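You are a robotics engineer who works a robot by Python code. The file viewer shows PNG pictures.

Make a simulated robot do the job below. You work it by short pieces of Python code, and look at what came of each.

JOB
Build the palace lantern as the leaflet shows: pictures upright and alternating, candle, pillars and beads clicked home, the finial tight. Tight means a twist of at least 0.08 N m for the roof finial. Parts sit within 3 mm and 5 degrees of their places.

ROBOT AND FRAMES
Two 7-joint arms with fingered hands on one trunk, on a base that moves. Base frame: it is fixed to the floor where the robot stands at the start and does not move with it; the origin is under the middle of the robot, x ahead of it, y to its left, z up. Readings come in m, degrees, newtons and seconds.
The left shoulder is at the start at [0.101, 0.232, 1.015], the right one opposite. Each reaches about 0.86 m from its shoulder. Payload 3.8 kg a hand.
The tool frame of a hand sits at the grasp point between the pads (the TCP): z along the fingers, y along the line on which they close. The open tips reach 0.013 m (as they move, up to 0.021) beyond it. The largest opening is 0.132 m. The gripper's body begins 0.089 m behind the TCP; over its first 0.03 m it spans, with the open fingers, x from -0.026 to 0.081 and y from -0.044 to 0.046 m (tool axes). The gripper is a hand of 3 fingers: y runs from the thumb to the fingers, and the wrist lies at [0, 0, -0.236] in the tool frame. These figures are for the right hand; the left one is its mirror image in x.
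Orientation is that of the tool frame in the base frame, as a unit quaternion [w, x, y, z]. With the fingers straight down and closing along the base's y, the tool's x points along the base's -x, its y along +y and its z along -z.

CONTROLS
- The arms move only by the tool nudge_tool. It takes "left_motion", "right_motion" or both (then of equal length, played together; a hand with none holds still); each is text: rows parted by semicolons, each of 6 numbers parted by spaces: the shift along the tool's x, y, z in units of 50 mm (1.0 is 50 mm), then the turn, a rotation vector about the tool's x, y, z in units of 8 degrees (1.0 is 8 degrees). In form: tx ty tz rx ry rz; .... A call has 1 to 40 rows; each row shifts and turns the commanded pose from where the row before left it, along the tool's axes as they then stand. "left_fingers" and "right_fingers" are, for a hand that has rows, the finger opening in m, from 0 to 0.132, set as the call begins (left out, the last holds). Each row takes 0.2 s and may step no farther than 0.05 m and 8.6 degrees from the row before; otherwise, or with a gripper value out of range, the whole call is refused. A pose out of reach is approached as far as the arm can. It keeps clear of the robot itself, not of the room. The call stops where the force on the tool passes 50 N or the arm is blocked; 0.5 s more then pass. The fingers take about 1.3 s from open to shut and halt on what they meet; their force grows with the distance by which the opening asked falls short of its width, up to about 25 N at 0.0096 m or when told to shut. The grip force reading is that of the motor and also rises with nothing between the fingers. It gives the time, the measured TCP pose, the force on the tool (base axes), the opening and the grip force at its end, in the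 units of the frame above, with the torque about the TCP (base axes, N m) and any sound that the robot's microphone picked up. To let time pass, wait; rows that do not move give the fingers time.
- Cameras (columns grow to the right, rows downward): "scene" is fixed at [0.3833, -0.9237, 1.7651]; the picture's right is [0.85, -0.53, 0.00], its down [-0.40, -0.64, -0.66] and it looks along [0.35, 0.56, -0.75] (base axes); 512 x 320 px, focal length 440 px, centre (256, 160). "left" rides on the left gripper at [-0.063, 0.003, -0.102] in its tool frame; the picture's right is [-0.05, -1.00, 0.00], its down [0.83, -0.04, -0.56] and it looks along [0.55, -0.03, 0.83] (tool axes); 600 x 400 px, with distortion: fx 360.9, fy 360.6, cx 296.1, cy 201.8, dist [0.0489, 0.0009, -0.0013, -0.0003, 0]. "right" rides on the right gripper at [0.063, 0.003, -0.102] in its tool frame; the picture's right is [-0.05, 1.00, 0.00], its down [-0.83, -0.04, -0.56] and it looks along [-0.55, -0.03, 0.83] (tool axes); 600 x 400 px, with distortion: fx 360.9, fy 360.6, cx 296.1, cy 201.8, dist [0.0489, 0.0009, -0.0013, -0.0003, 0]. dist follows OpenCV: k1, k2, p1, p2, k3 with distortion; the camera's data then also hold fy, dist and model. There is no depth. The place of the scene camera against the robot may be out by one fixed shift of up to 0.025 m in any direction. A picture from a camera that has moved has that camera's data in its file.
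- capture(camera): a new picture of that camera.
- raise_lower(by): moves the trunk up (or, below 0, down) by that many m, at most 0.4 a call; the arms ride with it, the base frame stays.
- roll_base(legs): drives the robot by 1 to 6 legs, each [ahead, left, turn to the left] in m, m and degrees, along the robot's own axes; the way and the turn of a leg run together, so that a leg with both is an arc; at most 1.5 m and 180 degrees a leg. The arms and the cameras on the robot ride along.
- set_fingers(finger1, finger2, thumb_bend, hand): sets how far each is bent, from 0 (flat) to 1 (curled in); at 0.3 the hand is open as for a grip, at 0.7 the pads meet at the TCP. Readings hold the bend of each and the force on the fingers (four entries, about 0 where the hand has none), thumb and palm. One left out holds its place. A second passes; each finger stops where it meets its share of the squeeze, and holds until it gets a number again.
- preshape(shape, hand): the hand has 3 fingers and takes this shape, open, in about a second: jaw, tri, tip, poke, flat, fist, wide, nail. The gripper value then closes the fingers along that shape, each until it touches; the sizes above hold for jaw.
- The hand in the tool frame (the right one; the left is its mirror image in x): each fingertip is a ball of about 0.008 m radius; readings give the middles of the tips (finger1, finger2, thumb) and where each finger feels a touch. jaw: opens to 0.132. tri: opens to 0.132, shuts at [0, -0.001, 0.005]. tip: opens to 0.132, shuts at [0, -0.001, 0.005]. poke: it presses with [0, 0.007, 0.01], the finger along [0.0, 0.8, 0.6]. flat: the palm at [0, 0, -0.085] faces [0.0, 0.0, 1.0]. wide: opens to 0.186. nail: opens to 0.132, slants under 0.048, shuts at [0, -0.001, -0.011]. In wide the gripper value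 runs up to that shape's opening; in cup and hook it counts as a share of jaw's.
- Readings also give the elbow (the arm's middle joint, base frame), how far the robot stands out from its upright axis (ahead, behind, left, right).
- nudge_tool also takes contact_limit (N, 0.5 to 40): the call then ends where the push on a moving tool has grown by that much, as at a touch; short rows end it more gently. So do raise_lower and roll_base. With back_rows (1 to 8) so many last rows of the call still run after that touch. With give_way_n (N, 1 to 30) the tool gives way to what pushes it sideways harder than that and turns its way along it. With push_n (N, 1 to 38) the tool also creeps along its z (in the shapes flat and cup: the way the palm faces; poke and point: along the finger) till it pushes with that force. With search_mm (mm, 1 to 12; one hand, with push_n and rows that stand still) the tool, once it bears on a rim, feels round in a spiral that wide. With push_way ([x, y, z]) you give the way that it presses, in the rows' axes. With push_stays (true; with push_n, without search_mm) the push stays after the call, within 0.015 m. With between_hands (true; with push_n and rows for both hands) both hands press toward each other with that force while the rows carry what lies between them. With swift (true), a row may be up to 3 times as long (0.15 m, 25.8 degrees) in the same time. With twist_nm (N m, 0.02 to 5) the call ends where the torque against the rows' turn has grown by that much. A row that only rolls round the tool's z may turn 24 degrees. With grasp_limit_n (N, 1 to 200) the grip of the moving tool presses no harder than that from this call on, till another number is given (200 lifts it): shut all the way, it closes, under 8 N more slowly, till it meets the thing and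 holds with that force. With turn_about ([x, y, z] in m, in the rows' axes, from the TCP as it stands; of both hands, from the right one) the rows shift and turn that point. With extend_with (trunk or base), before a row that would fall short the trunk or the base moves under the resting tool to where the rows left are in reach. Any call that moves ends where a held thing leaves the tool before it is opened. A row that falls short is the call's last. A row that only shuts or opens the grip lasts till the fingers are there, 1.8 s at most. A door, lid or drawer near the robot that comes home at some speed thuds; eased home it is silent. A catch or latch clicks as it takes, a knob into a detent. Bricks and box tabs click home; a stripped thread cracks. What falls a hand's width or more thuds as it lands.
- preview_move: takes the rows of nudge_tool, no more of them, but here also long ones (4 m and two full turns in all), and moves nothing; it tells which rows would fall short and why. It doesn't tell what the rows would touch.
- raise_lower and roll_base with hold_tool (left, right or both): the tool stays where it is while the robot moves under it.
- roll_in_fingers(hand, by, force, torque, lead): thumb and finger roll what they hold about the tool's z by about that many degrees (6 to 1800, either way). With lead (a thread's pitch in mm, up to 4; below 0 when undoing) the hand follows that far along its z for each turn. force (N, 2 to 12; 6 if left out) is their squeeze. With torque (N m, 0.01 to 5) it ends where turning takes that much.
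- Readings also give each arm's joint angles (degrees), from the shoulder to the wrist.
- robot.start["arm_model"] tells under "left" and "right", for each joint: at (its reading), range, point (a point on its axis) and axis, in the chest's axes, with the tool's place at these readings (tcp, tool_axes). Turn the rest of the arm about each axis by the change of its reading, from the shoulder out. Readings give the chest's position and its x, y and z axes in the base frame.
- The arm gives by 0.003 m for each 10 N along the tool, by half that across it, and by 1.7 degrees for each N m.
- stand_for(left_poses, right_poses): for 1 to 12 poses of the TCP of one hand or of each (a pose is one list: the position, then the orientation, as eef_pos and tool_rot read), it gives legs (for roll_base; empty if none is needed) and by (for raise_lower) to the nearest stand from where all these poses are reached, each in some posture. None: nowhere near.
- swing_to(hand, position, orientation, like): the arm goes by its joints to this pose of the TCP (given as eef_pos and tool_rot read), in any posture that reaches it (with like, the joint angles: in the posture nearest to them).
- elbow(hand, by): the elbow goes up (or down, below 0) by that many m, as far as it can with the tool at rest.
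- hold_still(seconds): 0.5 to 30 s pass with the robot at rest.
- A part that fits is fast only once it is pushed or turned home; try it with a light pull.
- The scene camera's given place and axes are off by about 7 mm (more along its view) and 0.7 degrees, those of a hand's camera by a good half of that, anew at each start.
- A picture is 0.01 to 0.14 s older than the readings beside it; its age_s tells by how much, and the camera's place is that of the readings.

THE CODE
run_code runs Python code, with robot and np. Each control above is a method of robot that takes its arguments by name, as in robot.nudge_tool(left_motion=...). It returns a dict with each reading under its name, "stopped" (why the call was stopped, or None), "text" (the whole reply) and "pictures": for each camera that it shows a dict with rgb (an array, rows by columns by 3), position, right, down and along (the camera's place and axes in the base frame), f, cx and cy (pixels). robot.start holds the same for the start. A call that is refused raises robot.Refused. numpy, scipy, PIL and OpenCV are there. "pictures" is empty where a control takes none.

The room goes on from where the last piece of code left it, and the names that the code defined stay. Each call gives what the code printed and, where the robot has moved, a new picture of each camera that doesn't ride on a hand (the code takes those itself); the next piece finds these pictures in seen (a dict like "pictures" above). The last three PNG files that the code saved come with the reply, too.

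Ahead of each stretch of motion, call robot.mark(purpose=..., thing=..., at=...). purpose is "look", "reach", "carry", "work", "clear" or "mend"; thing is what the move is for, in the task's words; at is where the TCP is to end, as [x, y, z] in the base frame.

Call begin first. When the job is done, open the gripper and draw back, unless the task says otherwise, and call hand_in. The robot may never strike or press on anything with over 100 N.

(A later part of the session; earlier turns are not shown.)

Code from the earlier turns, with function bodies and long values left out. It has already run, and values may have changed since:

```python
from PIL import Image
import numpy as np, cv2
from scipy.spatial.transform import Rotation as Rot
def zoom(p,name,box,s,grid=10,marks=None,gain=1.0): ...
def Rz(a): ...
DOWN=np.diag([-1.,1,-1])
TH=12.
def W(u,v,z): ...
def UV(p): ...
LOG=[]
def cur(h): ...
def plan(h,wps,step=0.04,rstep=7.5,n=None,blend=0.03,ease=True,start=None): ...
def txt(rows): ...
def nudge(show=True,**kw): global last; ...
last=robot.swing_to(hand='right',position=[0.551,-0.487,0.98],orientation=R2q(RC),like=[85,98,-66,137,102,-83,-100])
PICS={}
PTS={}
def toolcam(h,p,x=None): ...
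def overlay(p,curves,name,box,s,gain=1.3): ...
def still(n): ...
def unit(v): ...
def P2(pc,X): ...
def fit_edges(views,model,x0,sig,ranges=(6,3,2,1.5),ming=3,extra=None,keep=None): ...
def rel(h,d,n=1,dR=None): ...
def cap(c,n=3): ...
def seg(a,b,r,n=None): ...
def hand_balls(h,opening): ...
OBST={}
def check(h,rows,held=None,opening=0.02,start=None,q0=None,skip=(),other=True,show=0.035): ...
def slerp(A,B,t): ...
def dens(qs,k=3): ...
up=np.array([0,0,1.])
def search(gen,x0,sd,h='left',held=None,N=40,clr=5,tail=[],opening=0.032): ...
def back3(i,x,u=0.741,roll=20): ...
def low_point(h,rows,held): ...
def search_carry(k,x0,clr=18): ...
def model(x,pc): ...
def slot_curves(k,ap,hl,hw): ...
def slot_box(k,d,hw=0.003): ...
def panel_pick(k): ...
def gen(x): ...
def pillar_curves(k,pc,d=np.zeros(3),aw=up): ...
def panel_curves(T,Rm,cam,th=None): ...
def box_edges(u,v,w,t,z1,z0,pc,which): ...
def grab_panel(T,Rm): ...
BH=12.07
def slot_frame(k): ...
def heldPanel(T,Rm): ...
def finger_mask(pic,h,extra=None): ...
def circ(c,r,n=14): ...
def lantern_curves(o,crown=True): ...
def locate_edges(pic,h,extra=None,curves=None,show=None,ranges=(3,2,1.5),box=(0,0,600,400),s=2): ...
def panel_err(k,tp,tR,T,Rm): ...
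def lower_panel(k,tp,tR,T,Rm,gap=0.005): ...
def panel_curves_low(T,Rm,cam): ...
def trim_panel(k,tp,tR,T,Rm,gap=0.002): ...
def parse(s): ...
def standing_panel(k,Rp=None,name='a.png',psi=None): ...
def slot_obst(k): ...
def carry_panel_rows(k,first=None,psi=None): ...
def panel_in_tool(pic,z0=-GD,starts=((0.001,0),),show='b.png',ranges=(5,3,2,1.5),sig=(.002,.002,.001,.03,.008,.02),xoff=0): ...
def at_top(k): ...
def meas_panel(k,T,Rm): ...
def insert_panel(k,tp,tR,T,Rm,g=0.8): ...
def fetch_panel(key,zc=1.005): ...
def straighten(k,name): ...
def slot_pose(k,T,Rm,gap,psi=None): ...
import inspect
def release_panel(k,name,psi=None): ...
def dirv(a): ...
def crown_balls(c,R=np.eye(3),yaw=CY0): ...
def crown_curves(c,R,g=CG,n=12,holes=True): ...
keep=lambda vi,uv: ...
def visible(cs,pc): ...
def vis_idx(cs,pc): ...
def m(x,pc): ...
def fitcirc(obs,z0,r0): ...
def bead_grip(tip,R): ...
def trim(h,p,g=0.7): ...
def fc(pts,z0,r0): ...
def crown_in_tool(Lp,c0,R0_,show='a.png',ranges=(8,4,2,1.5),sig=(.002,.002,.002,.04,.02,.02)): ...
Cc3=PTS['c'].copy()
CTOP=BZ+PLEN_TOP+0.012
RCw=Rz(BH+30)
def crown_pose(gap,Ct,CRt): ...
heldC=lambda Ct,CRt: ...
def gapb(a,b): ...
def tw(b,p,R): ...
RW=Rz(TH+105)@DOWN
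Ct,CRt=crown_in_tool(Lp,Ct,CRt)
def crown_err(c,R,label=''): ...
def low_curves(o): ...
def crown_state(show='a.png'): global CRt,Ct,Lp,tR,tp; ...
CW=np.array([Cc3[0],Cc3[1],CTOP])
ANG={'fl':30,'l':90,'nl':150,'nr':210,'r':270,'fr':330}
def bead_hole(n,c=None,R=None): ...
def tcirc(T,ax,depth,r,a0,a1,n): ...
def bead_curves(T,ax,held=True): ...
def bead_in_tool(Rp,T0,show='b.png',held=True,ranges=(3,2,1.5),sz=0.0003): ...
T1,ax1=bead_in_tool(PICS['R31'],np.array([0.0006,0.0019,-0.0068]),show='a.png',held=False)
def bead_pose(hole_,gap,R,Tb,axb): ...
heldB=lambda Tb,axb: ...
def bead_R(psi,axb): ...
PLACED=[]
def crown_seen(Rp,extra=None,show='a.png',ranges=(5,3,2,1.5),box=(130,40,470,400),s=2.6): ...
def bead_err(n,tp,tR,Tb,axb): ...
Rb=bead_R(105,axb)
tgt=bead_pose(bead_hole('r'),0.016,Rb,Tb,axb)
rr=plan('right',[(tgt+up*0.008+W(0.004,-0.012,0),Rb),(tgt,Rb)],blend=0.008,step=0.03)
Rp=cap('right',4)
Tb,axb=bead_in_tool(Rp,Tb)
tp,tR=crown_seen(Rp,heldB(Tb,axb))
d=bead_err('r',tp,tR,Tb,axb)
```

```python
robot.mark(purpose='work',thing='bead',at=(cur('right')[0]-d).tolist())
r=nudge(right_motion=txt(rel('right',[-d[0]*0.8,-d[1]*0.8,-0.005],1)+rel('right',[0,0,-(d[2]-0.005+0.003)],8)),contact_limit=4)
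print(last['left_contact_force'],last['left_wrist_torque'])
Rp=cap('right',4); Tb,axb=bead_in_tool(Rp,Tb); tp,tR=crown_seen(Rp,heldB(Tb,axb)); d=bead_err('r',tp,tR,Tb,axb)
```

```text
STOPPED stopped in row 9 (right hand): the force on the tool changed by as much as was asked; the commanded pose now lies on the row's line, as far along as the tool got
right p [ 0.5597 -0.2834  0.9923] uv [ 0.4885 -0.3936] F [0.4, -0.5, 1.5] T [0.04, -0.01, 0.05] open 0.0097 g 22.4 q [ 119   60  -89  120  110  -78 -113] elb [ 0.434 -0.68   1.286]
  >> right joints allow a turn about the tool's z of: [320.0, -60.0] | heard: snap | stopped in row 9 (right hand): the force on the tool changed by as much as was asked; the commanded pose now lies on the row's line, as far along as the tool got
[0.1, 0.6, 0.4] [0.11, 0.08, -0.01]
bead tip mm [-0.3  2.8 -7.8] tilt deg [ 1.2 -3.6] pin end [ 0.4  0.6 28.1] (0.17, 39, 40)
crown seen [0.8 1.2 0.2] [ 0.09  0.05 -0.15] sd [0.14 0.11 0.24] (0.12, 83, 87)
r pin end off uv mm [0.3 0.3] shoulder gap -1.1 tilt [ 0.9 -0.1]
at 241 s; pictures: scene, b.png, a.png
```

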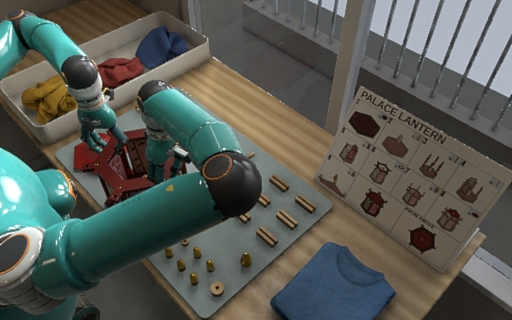

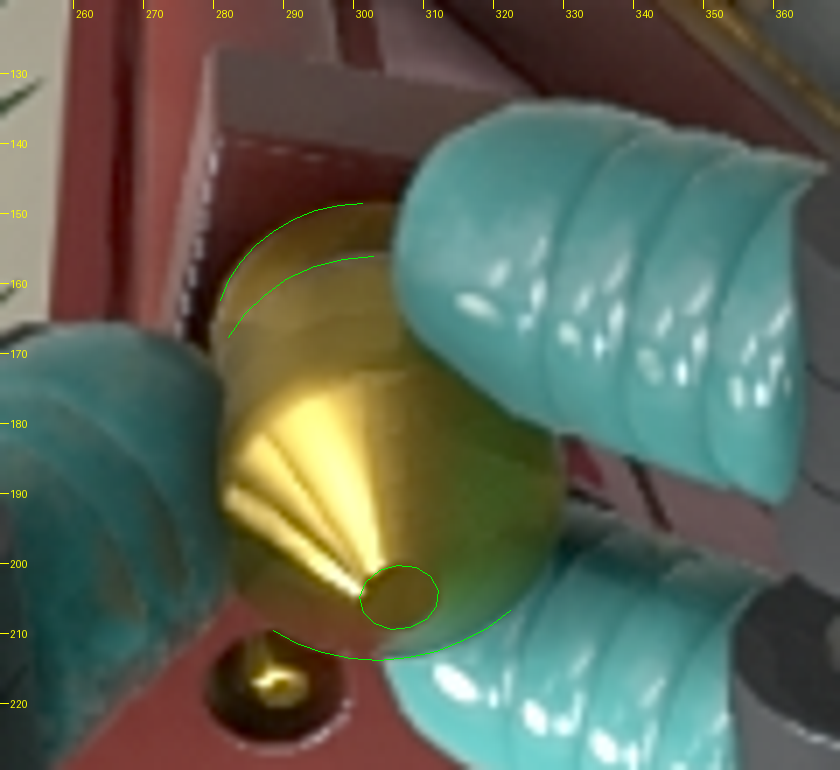

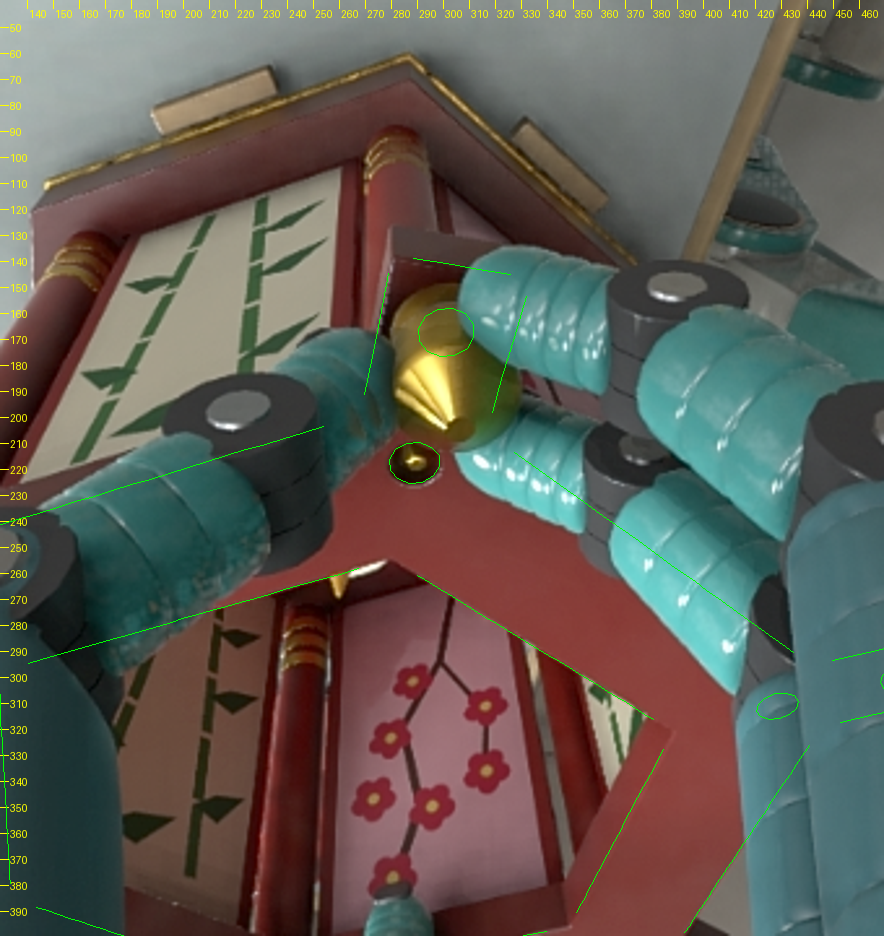

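```python
BH_=0.0248  # tip to shoulder as found
def bead_pose(hole_,gap,R,Tb,axb): return hole_+up*gap-R@(Tb+axb*BH_)
def bead_err(n,tp,tR,Tb,axb):
    sh=tp+tR@(Tb+axb*BH_); pe=tp+tR@(Tb+axb*0.033); d=pe-bead_hole(n); a=tR@axb
    print(n,'pin end off uv mm',(UV(d)[:2]*1000).round(1),'shoulder gap %.1f'%((sh[2]-CTOP)*1000),'tilt',np.degrees(UV(a)[:2]).round(1)); return np.r_[d[:2],sh[2]-CTOP]
def release_bead(n):
    robot.mark(purpose='clear',thing='bead',at=(cur('right')[0]+up*0.035).tolist())
    r=nudge(right_motion=still(1),right_fingers=0.028,show=False); print('release:',[l for l in r['text'].split('\n') if 'heard' in l],r['right_opening'])
    PLACED.append(n); OBST['B'+n]=seg(bead_hole(n)+up*0.008,bead_hole(n)+up*0.017,0.009)
    Rp=cap('right',3); T_,a_=bead_in_tool(Rp,Tb,held=False,show='c.png',sz=0.0002); tp,tR=crown_seen(Rp,heldB(T_,a_),show=None,ranges=(3,2,1.5)); return bead_err(n,tp,tR,T_,a_)
def reach_rows(key,psi):
    p,R=cur('right'); gR=Rz(TH+psi)@DOWN; g=bead_grip(PTS[key]+W(0.0003,-0.0006,0),gR)+up*0.0005
    out=unit(np.r_[(g-CW)[:2],0]); top=np.r_[g[:2],1.02]+out*0.012
    way=[(np.r_[p[:2],1.035],R),(top+up*0.012,slerp(R,gR,0.8)),(g+up*0.06+out*0.004,gR),(g+up*0.03,gR),(g,gR)]
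    rows=plan('right',way,blend=0.022); check('right',rows,opening=0.028,show=0.02); return rows,g,gR
def grip_bead(key,g,gR):
    Rp=cap('right',3); p,R=cur('right'); T0_=R.T@(PTS[key]+W(0.0003,-0.0006,0)-p)
    T_,a_=bead_in_tool(Rp,T0_,held=False,show='a.png',ranges=(4,3,2,1.5))
    e=T_-np.array([0,0.002,-0.0072]); assert np.abs(e).max()<0.005
    if max(abs(e[0]),abs(e[1]))>0.0013 or abs(e[2])>0.002:
        nudge(right_motion=txt([np.r_[e*0.7/0.05,0,0,0]]),show=False); T_=T_-(cur('right')[0]-p)@R; print('trimmed',(T_*1000).round(1))
    nudge(right_motion=still(2),right_fingers=0.0,show=False); print(last['right_opening'],last['right_finger forces']); del OBST[key]
    return bead_in_tool(cap('right',3),np.array([0,0.0025,T_[2]]))
def carry_bead_rows(n,psi,Tb,axb):
    p,R=cur('right'); Rb=bead_R(psi,axb); tgt=bead_pose(bead_hole(n),0.015,Rb,Tb,axb); out=unit(np.r_[(p-CW)[:2],0]); top=np.r_[p[:2],1.05]+out*0.012; d=unit(np.r_[(tgt-top)[:2],0])
    way=[(p+up*0.035,R),(top,slerp(R,Rb,0.5)),(np.r_[tgt[:2],1.04]-d*0.012,Rb),(tgt,Rb)]
    rows=plan('right',way,blend=0.025); check('right',rows,heldB(Tb,axb),opening=0.012,show=0.02); print(robot.preview_move(right_motion=txt(rows+[np.array([0,0,0.33,0,0,0])]))['text'].split('\n')[0]); return rows,tgt
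def look_bead(n):
    global Tb,axb
    Rp=cap('right',3); Tb,axb=bead_in_tool(Rp,Tb,ranges=(2,1.5)); tp,tR=crown_seen(Rp,heldB(Tb,axb)); return bead_err(n,tp,tR,Tb,axb)
def press_bead(d,over=0.0022,lim=4):
    robot.mark(purpose='work',thing='bead',at=(cur('right')[0]-d).tolist())
    rows=rel('right',[-d[0]*0.8,-d[1]*0.8,-0.004],1)+rel('right',[0,0,-(d[2]-0.004-0.003)],2)+rel('right',[0,0,-0.003-over],6)
    return nudge(right_motion=txt(rows),contact_limit=lim)
release_bead('r')
rows,g,gR=reach_rows('bn1',105)
```

```text
release: [] 0.0278
bead tip mm [-0.3  2.9 -8.1] tilt deg [ 1.5 -2.8] pin end [ 0.7  1.1 27.8] (0.2, 45, 48)
crown seen [0.8 1.  0.3] [ 0.09  0.03 -0.15] sd [0.14 0.17 0.25] (0.12, 86, 90)
r pin end off uv mm [-0.2  0. ] shoulder gap 0.2 tilt [ 0.3 -0.6]
10 rows; clear mm: {'hand-bn1': (5, 10), 'hand-bn2': (18, 10), 'hand-crown': (13, 1), 'hand-Br': (5, 1), 'hand-table': (14, 10)} | q [  99.   60. -101.  135.   73.  -66.  -95.] elb [ 0.441 -0.708  1.187] ikerr 0.0
at 243 s; pictures: scene, c.png
```

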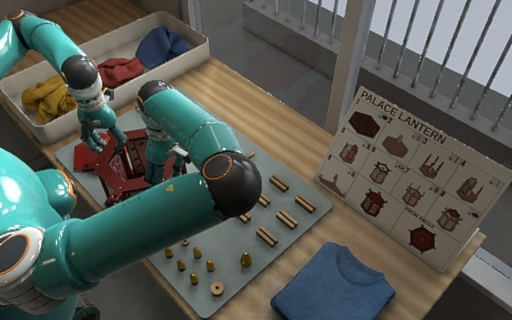

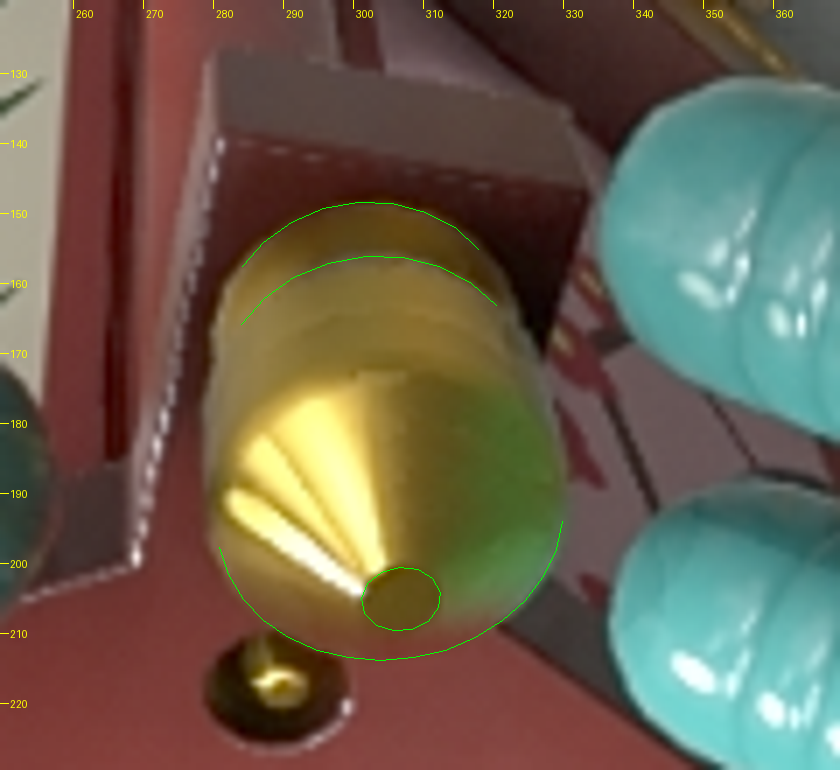

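```python
pv=robot.preview_move(right_motion=txt(rows))['text'].split('\n')[0]; print(pv); assert pv.startswith('every')
robot.mark(purpose='reach',thing='bead',at=g.tolist())
r=nudge(right_motion=txt(rows)); assert not r['stopped']
Tb,axb=grip_bead('bn1',g,gR)
rows,tgt=carry_bead_rows('nr',105,Tb,axb)
```

```text
every row is in reach
right p [ 0.5072 -0.3394  0.821 ] uv [ 0.4256 -0.4374] F [-0.7, 0.1, -0.4] T [-0.04, 0.02, 0.0] open 0.0274 g 0.1 q [  99   59 -102  135   74  -66  -95] elb [ 0.439 -0.704  1.184]
  >> right joints allow a turn about the tool's z of: [280.0, -80.0]
bead tip mm [-1.   4.8 -8.7] tilt deg [ 0.6 -0.2] pin end [-0.6  4.7 27.3] (0.13, 46, 48)
trimmed [-1.1  1.4 -8.9]
0.0074 [8.8, 7.7, 0.1, 0.0, 16.2, 0.0]
bead tip mm [-0.3  3.9 -8.8] tilt deg [-0.5 -3.1] pin end [-0.6  2.  27.2] (0.15, 40, 40)
11 rows; clear mm: {'hand-Pnr': (18, 11), 'hand-bn2': (18, 1), 'hand-crown': (12, 11), 'held-Pnr': (16, 11), 'held-crown': (-2, 11), 'held-table': (4, 1)} | q [128.  48. -86. 131. 114. -73. -90.] elb [ 0.446 -0.609  1.322] ikerr 0.0
every row is in reach
at 247 s; pictures: scene, a.png, b.png
```

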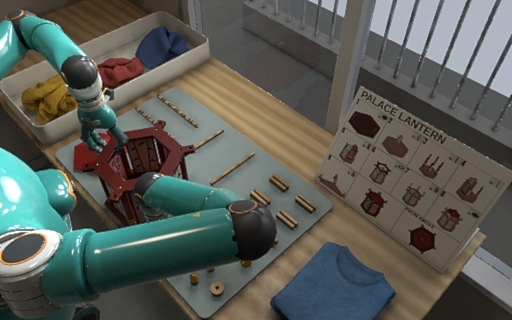

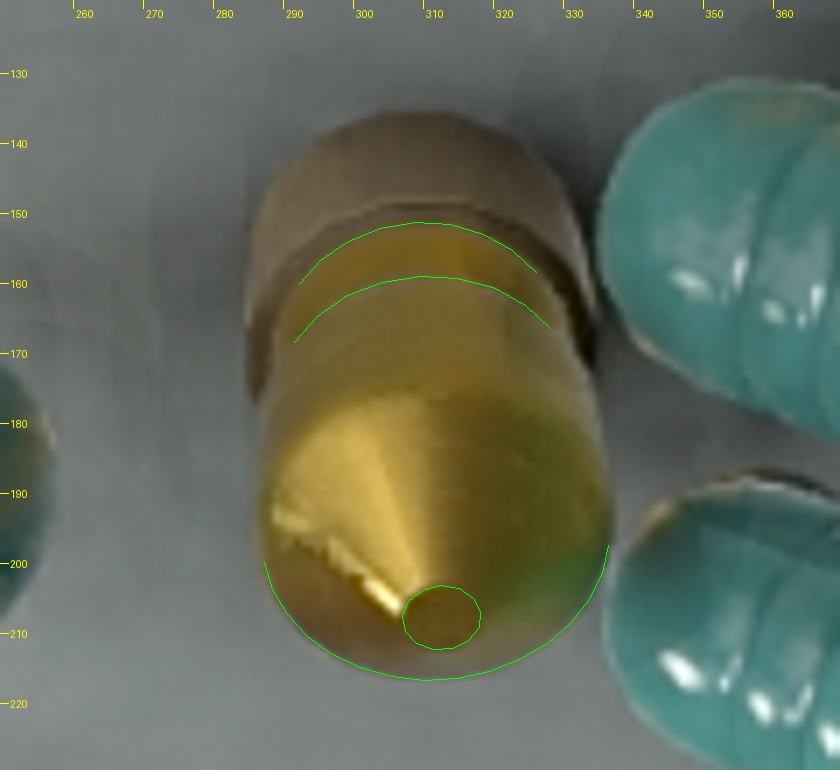

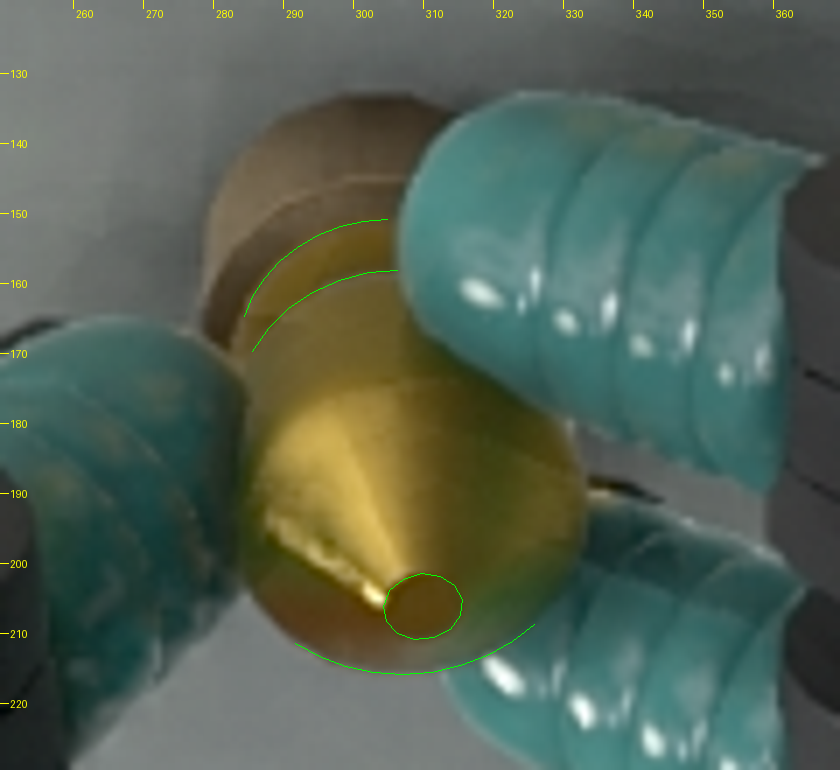

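```python
robot.mark(purpose='carry',thing='bead',at=(tgt-up*0.015).tolist())
r=nudge(right_motion=txt(rows)); assert not r['stopped']
d=look_bead('nr')
```

```text
right p [ 0.4418 -0.2422  1.0086] uv [ 0.3818 -0.3288] F [0.1, -0.6, 0.3] T [0.04, 0.03, -0.03] open 0.0077 g 17.3 q [128  48 -86 131 114 -73 -90] elb [ 0.447 -0.608  1.319]
  >> right joints allow a turn about the tool's z of: [300.0, -90.0]
bead tip mm [-0.4  3.3 -8.9] tilt deg [-0.1 -2.7] pin end [-0.5  1.6 27. ] (0.13, 39, 40)
crown seen [-0.8 -0.7  2.1] [ 0.21 -0.45 -0.25] sd [0.23 0.11 0.47] (0.23, 119, 122)
nr pin end off uv mm [-0.6  0.9] shoulder gap 19.4 tilt [-0.3 -0.8]
at 250 s; pictures: scene, b.png, a.png
```

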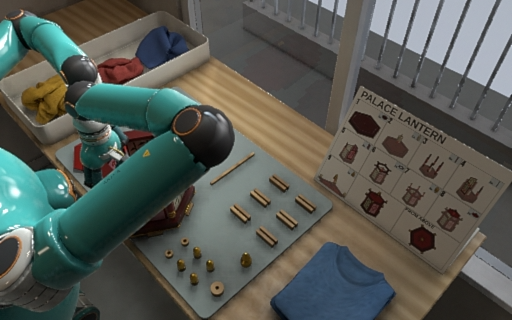

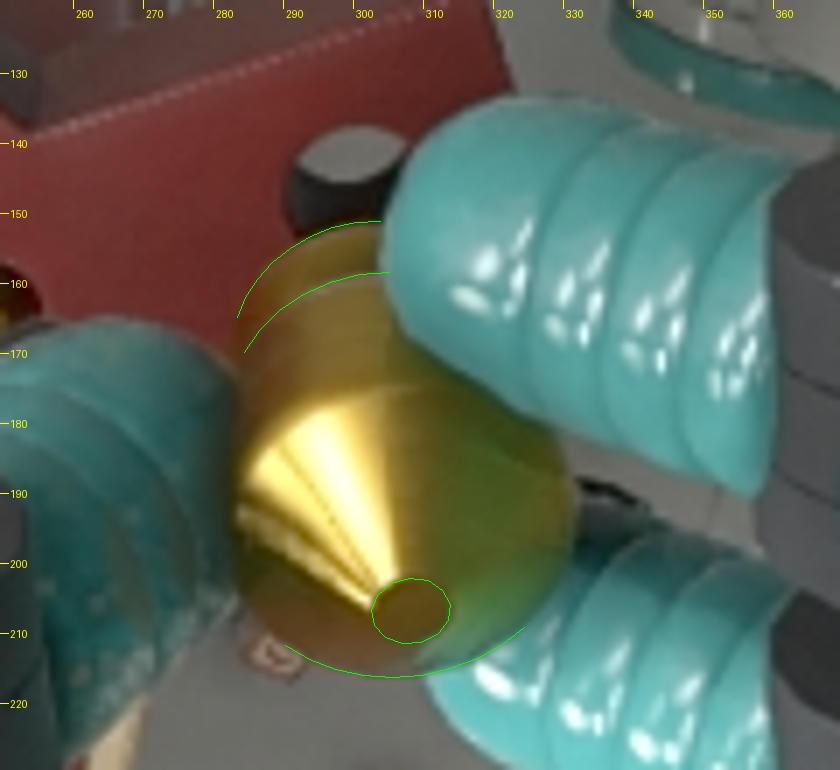

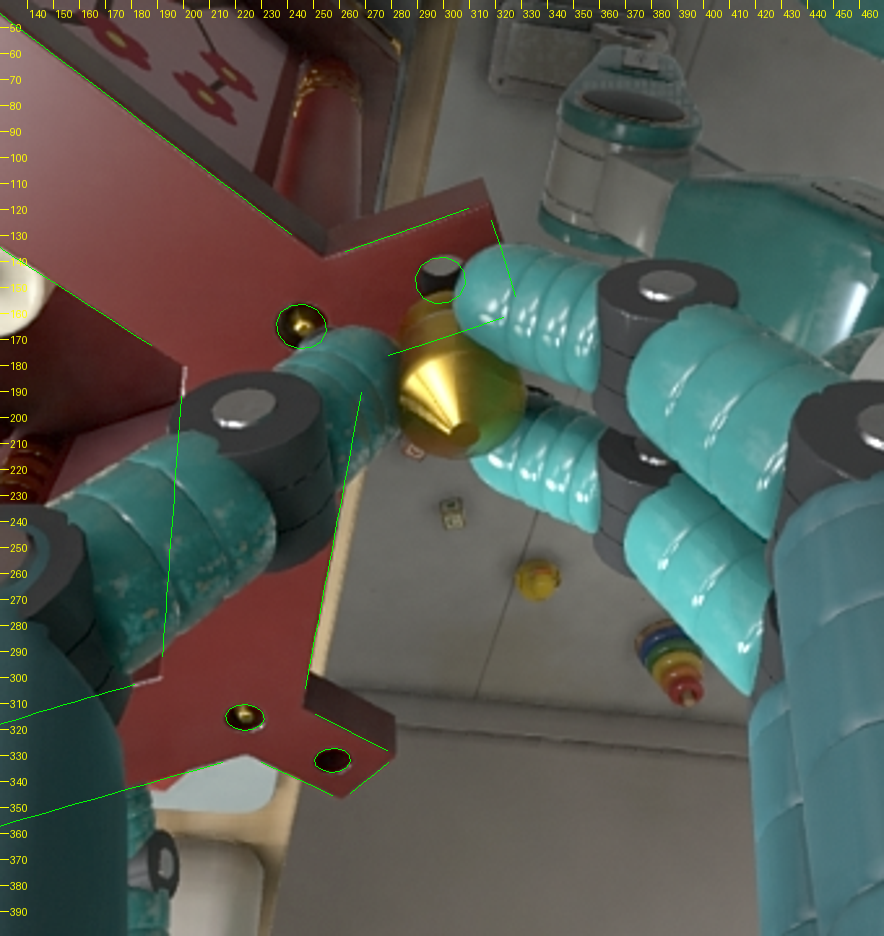

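```python
src=inspect.getsource(crown_seen).replace("[.001,.001,.0005,.004,.004,.005]","[.001,.001,.0005,.004,.004,.005]").replace("Q=Rot.from_rotvec(x[3:]).as_matrix(); return piv+x[:3]+","Q=Rot.from_rotvec(x[3:]).as_matrix(); return piv+x[:3]*[1,1,0.02]+")
exec(src)
d=look_bead('nr')
print(cur('right')[0][2]-(0.9923-(0.0089-0.0078)))
```

```text
bead tip mm [-0.4  3.3 -9. ] tilt deg [-0.  -2.6] pin end [-0.4  1.7 26.9] (0.17, 40, 40)
crown seen [ 0.2 -0.3  0. ] [-0.06  0.11 -0.15] sd [0.08 0.07 0.5 ] (0.31, 116, 121)
nr pin end off uv mm [-0.6  1.7] shoulder gap 17.4 tilt [-0.3 -0.3]
0.01739999999999997
at 250 s; pictures: b.png, a.png
```

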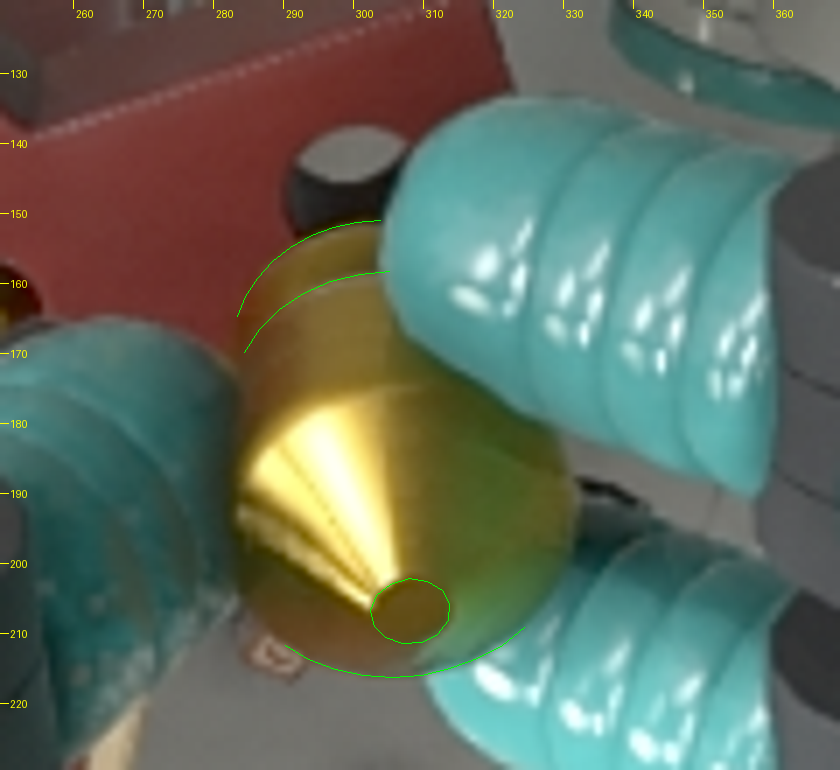

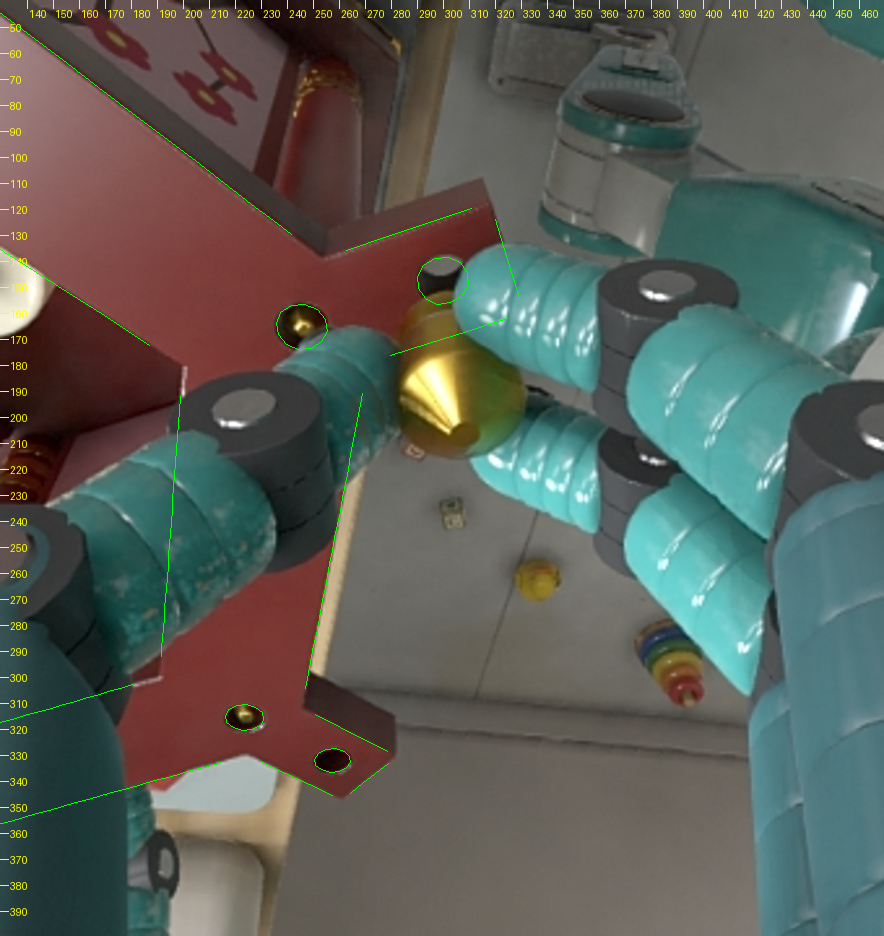

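```python
r=press_bead(d)
print(last['left_contact_force'],last['left_wrist_torque'])
d=look_bead('nr')
```

```text
STOPPED stopped in row 4 (right hand): the force on the tool changed by as much as was asked; the commanded pose now lies on the row's line, as far along as the tool got
right p [ 0.4442 -0.2451  0.9996] uv [ 0.3835 -0.3321] F [-0.1, -0.6, 0.1] T [-0.02, -0.01, 0.01] open 0.0075 g 16.9 q [127  48 -86 132 113 -73 -90] elb [ 0.449 -0.612  1.315]
  >> right joints allow a turn about the tool's z of: [300.0, -90.0] | stopped in row 4 (right hand): the force on the tool changed by as much as was asked; the commanded pose now lies on the row's line, as far along as the tool got
[0.1, 0.7, 0.1] [0.04, 0.06, -0.02]
bead tip mm [-0.4  3.3 -9. ] tilt deg [ 0.4 -1.8] pin end [-0.1  2.1 27. ] (0.18, 39, 40)
crown seen [ 1.5 -0.2  0.1] [-0.09  0.35 -0.04] sd [0.13 0.09 0.51] (0.27, 105, 113)
nr pin end off uv mm [ 0.6 -0.7] shoulder gap 8.3 tilt [-0.9 -0.7]
at 251 s; pictures: scene, b.png, a.png
```

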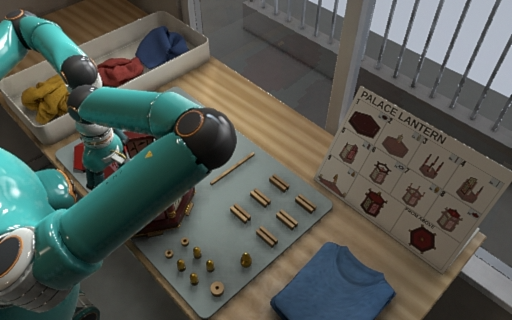

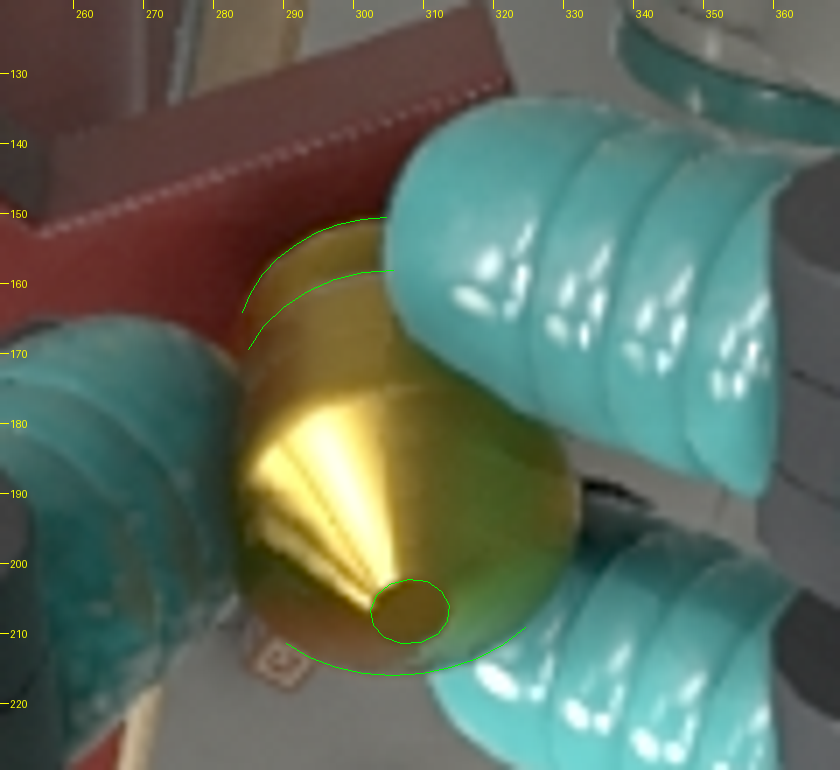

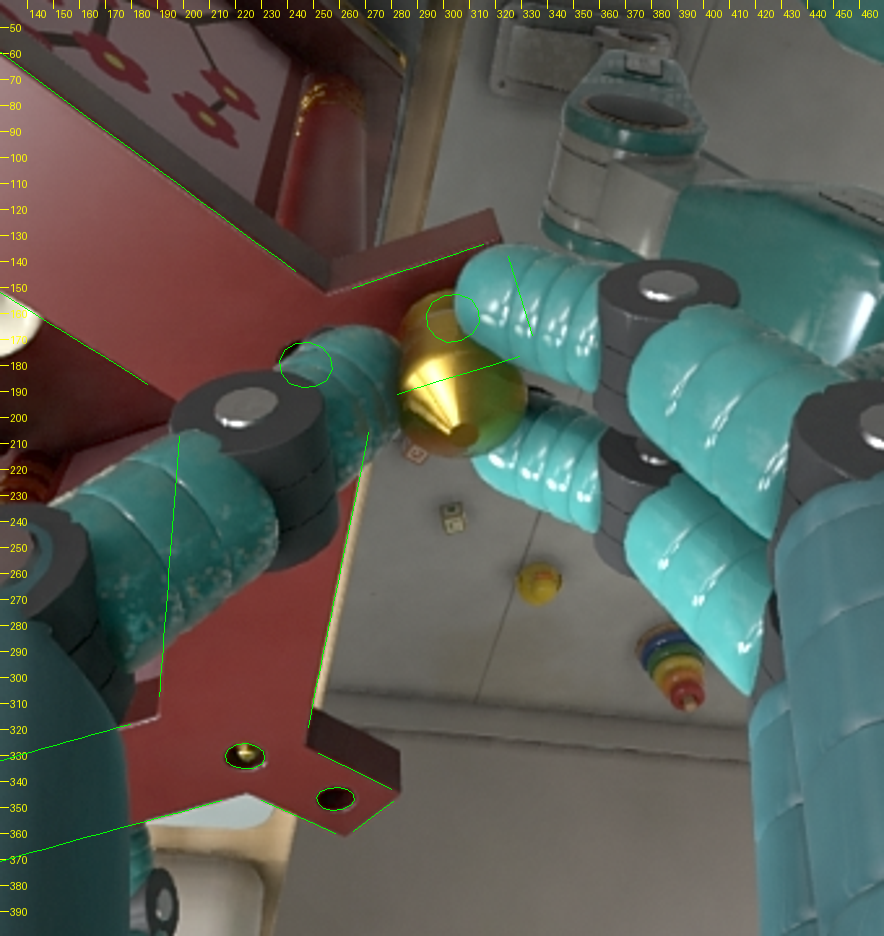

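```python
r=nudge(right_motion=txt(rel('right',W(-0.0004,0.0008,0),1)+rel('right',[0,0,-0.0053],3)+rel('right',[0,0,-0.0052],6)),contact_limit=4)
print(last['left_contact_force'],last['left_wrist_torque'])
d=look_bead('nr')
```

```text
STOPPED stopped in row 8 (right hand): the force on the tool changed by as much as was asked; the commanded pose now lies on the row's line, as far along as the tool got
right p [ 0.4441 -0.2445  0.9937] uv [ 0.3836 -0.3315] F [-0.6, -1.8, -1.0] T [0.04, 0.0, 0.02] open 0.0068 g 22.0 q [126  48 -87 132 111 -72 -89] elb [ 0.451 -0.61   1.31 ]
  >> right joints allow a turn about the tool's z of: [300.0, -90.0] | heard: snap | stopped in row 8 (right hand): the force on the tool changed by as much as was asked; the commanded pose now lies on the row's line, as far along as the tool got
[0.2, 2.8, 0.3] [0.0, 0.03, -0.01]
bead tip mm [-0.4  4.  -9. ] tilt deg [ 0.3 -3. ] pin end [-0.2  2.1 27. ] (0.19, 39, 40)
crown seen [-0.3 -1.   0. ] [ 0.18 -0.1  -0.11] sd [0.12 0.08 0.5 ] (0.18, 110, 112)
nr pin end off uv mm [ 0.1 -1.9] shoulder gap 2.5 tilt [ 0.  -0.8]
at 253 s; pictures: scene, b.png, a.png
```

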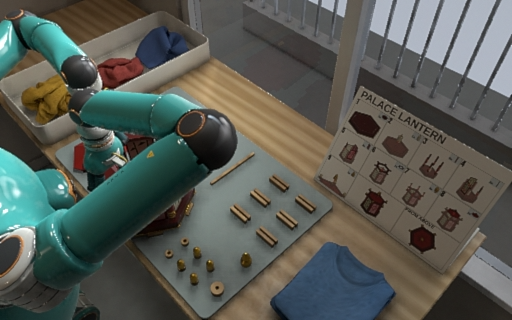

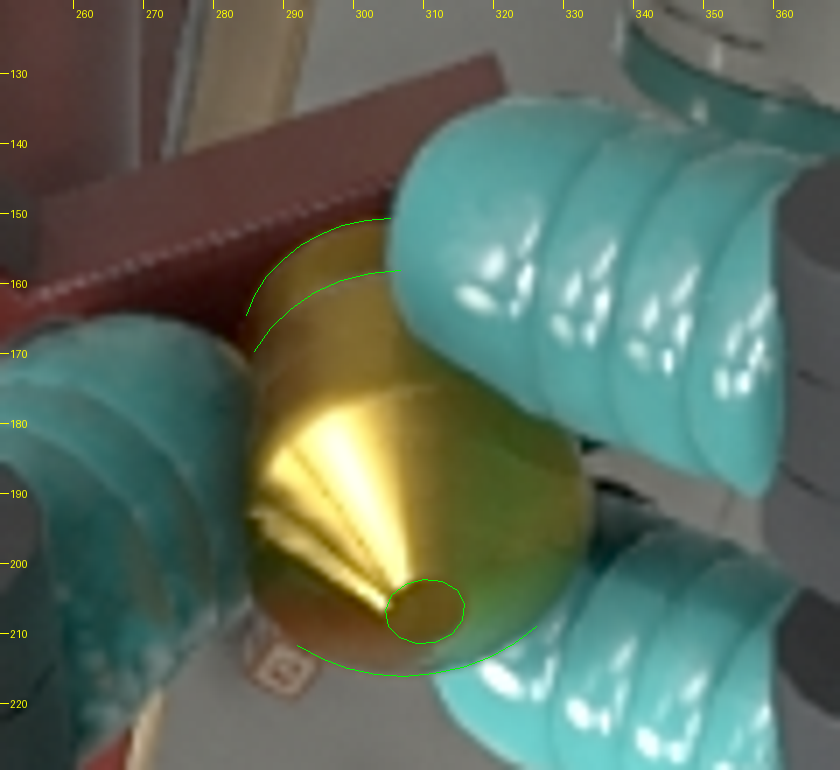

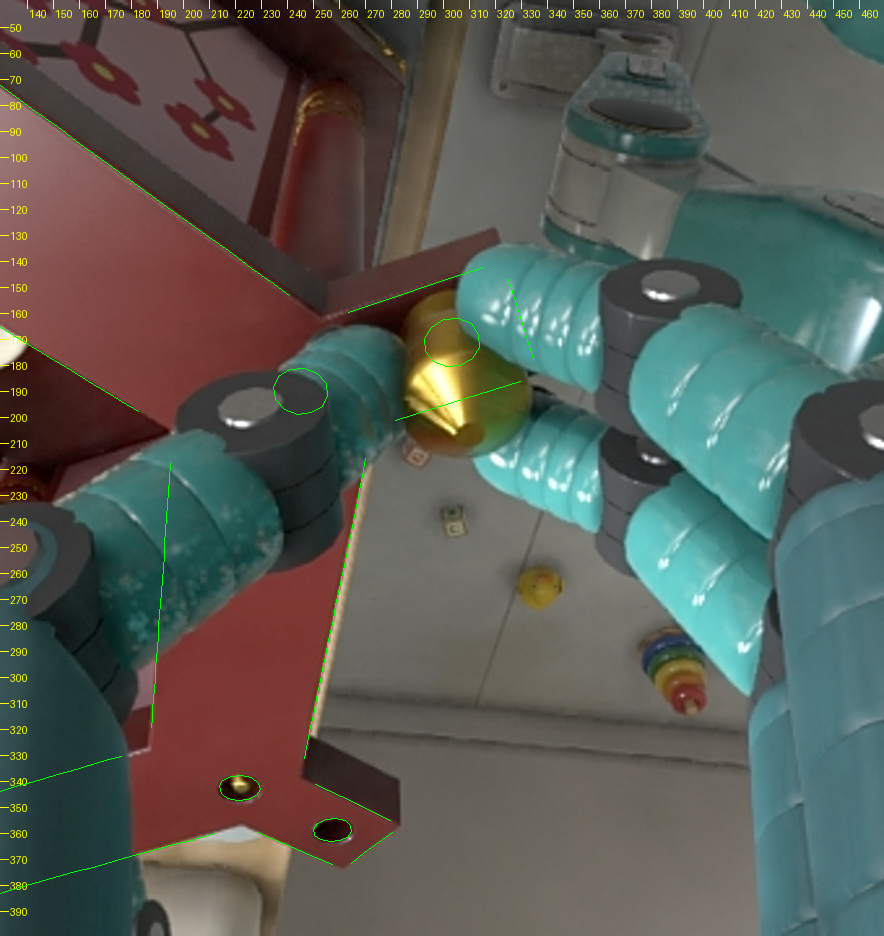

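```python
r=nudge(right_motion=txt(rel('right',[0,0,-0.003],4)),contact_limit=4)
print(last['left_contact_force'],last['left_wrist_torque'])
d=look_bead('nr')
```

```text
STOPPED stopped in row 4 (right hand): the force on the tool changed by as much as was asked; the commanded pose now lies on the row's line, as far along as the tool got
right p [ 0.444  -0.2446  0.9936] uv [ 0.3834 -0.3316] F [0.7, -0.5, -0.3] T [-0.02, -0.01, 0.01] open 0.0064 g 24.6 q [126  48 -87 132 111 -72 -89] elb [ 0.452 -0.609  1.309]
  >> right joints allow a turn about the tool's z of: [300.0, -90.0] | stopped in row 4 (right hand): the force on the tool changed by as much as was asked; the commanded pose now lies on the row's line, as far along as the tool got
[0.5, 1.0, 0.4] [0.02, 0.02, 0.02]
bead tip mm [-0.5  3.9 -9. ] tilt deg [ 0.2 -3. ] pin end [-0.3  2.1 26.9] (0.2, 37, 40)
crown seen [-0.2 -0.9  0. ] [ 0.15 -0.07 -0.15] sd [0.12 0.08 0.5 ] (0.2, 109, 112)
nr pin end off uv mm [ 0.2 -1.7] shoulder gap 2.4 tilt [-0.  -0.7]
at 255 s; pictures: scene, b.png, a.png
```

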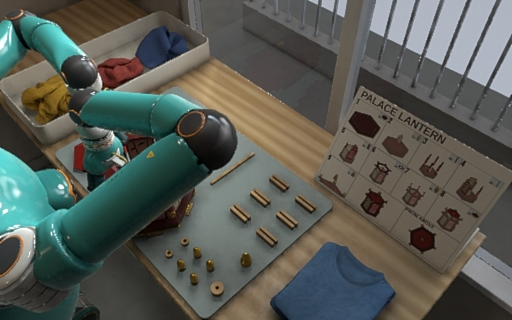

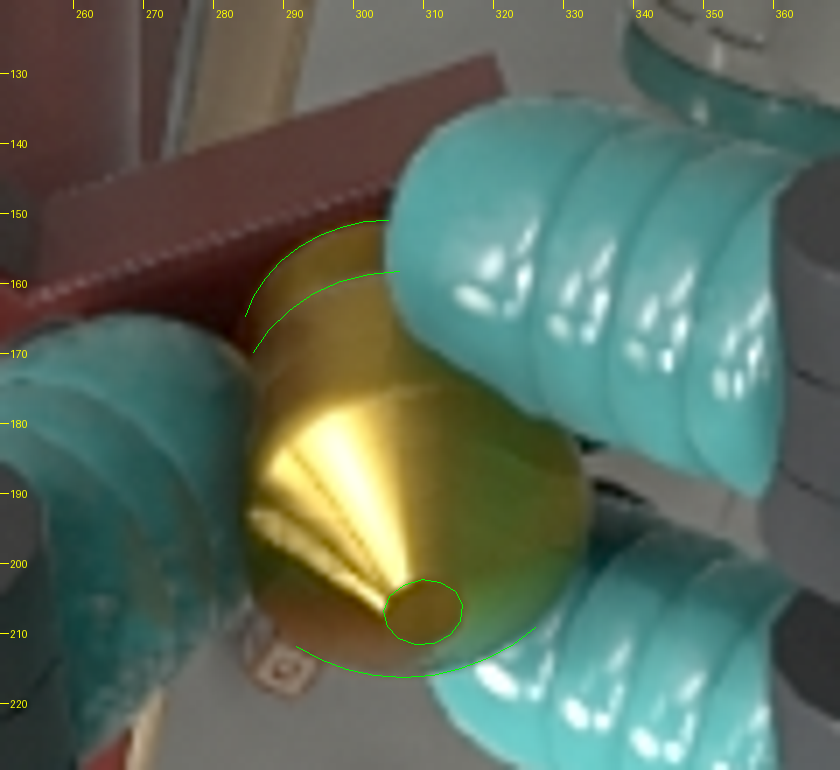

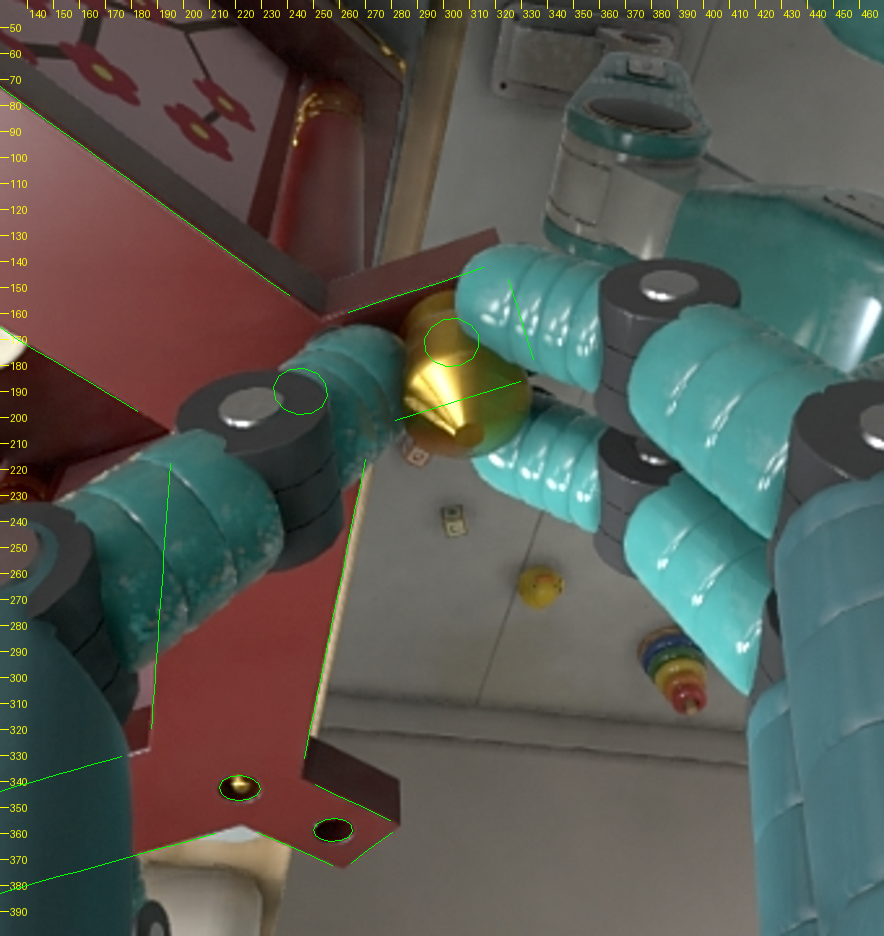

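```python
Lp=cap('left',5); c_,R_=crown_in_tool(Lp,Ct,CRt,show='a.png',ranges=(4,3,2,1.5))
pL,RL=cur('left'); crown_err(pL+RL@c_,RL@R_,'by readings'); print(UV(pL), last['left_mean force'] if 'left_mean force' in last else '', last['chest position'])
Rp=cap('right',4); Image.fromarray(Rp['rgb']).resize((1320,880),Image.BICUBIC).save('b.png')
S=cap('scene',6); zoom(S,'c.png',(60,100,220,250),6)
for i in range(-8,0): print(LOG[i][1]['right_eef_pos'],LOG[i][1]['left_eef_pos'],LOG[i][1]['chest position'])
```

```text
crown change mm [-0.  -0.1  0. ] deg [-0.15 -0.07  0.02] sd [0.1  0.09 0.04] (0.2, 93, 97)
by readings fl(0.2,0.8,0.2) l(-0.0,0.4,0.4) nl(0.2,0.1,0.2) nr(0.7,0.1,0.1) r(0.9,0.5,0.1) fr(0.6,0.8,0.1)
[ 0.4498 -0.193   0.9729]  [0.1842, -0.2629, 1.1543]
[0.5598, -0.2833, 0.9921] [0.4801, -0.0954, 0.9729] [0.1838, -0.263, 1.1549]
[0.5072, -0.3394, 0.821] [0.4802, -0.0954, 0.9729] [0.1839, -0.263, 1.1548]
[0.5042, -0.341, 0.8208] [0.4802, -0.0954, 0.9729] [0.1839, -0.263, 1.1548]
[0.5046, -0.3409, 0.8205] [0.4802, -0.0954, 0.9729] [0.1839, -0.263, 1.1548]
[0.4418, -0.2422, 1.0086] [0.4802, -0.0954, 0.9729] [0.1842, -0.263, 1.1543]
[0.4442, -0.2451, 0.9996] [0.4802, -0.0953, 0.9729] [0.1842, -0.2629, 1.1543]
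[0.4441, -0.2445, 0.9937] [0.4802, -0.0952, 0.9729] [0.1842, -0.2629, 1.1543]
[0.444, -0.2446, 0.9936] [0.4801, -0.0953, 0.9729] [0.1842, -0.2629, 1.1543]
at 255 s; pictures: a.png, b.png, c.png
```

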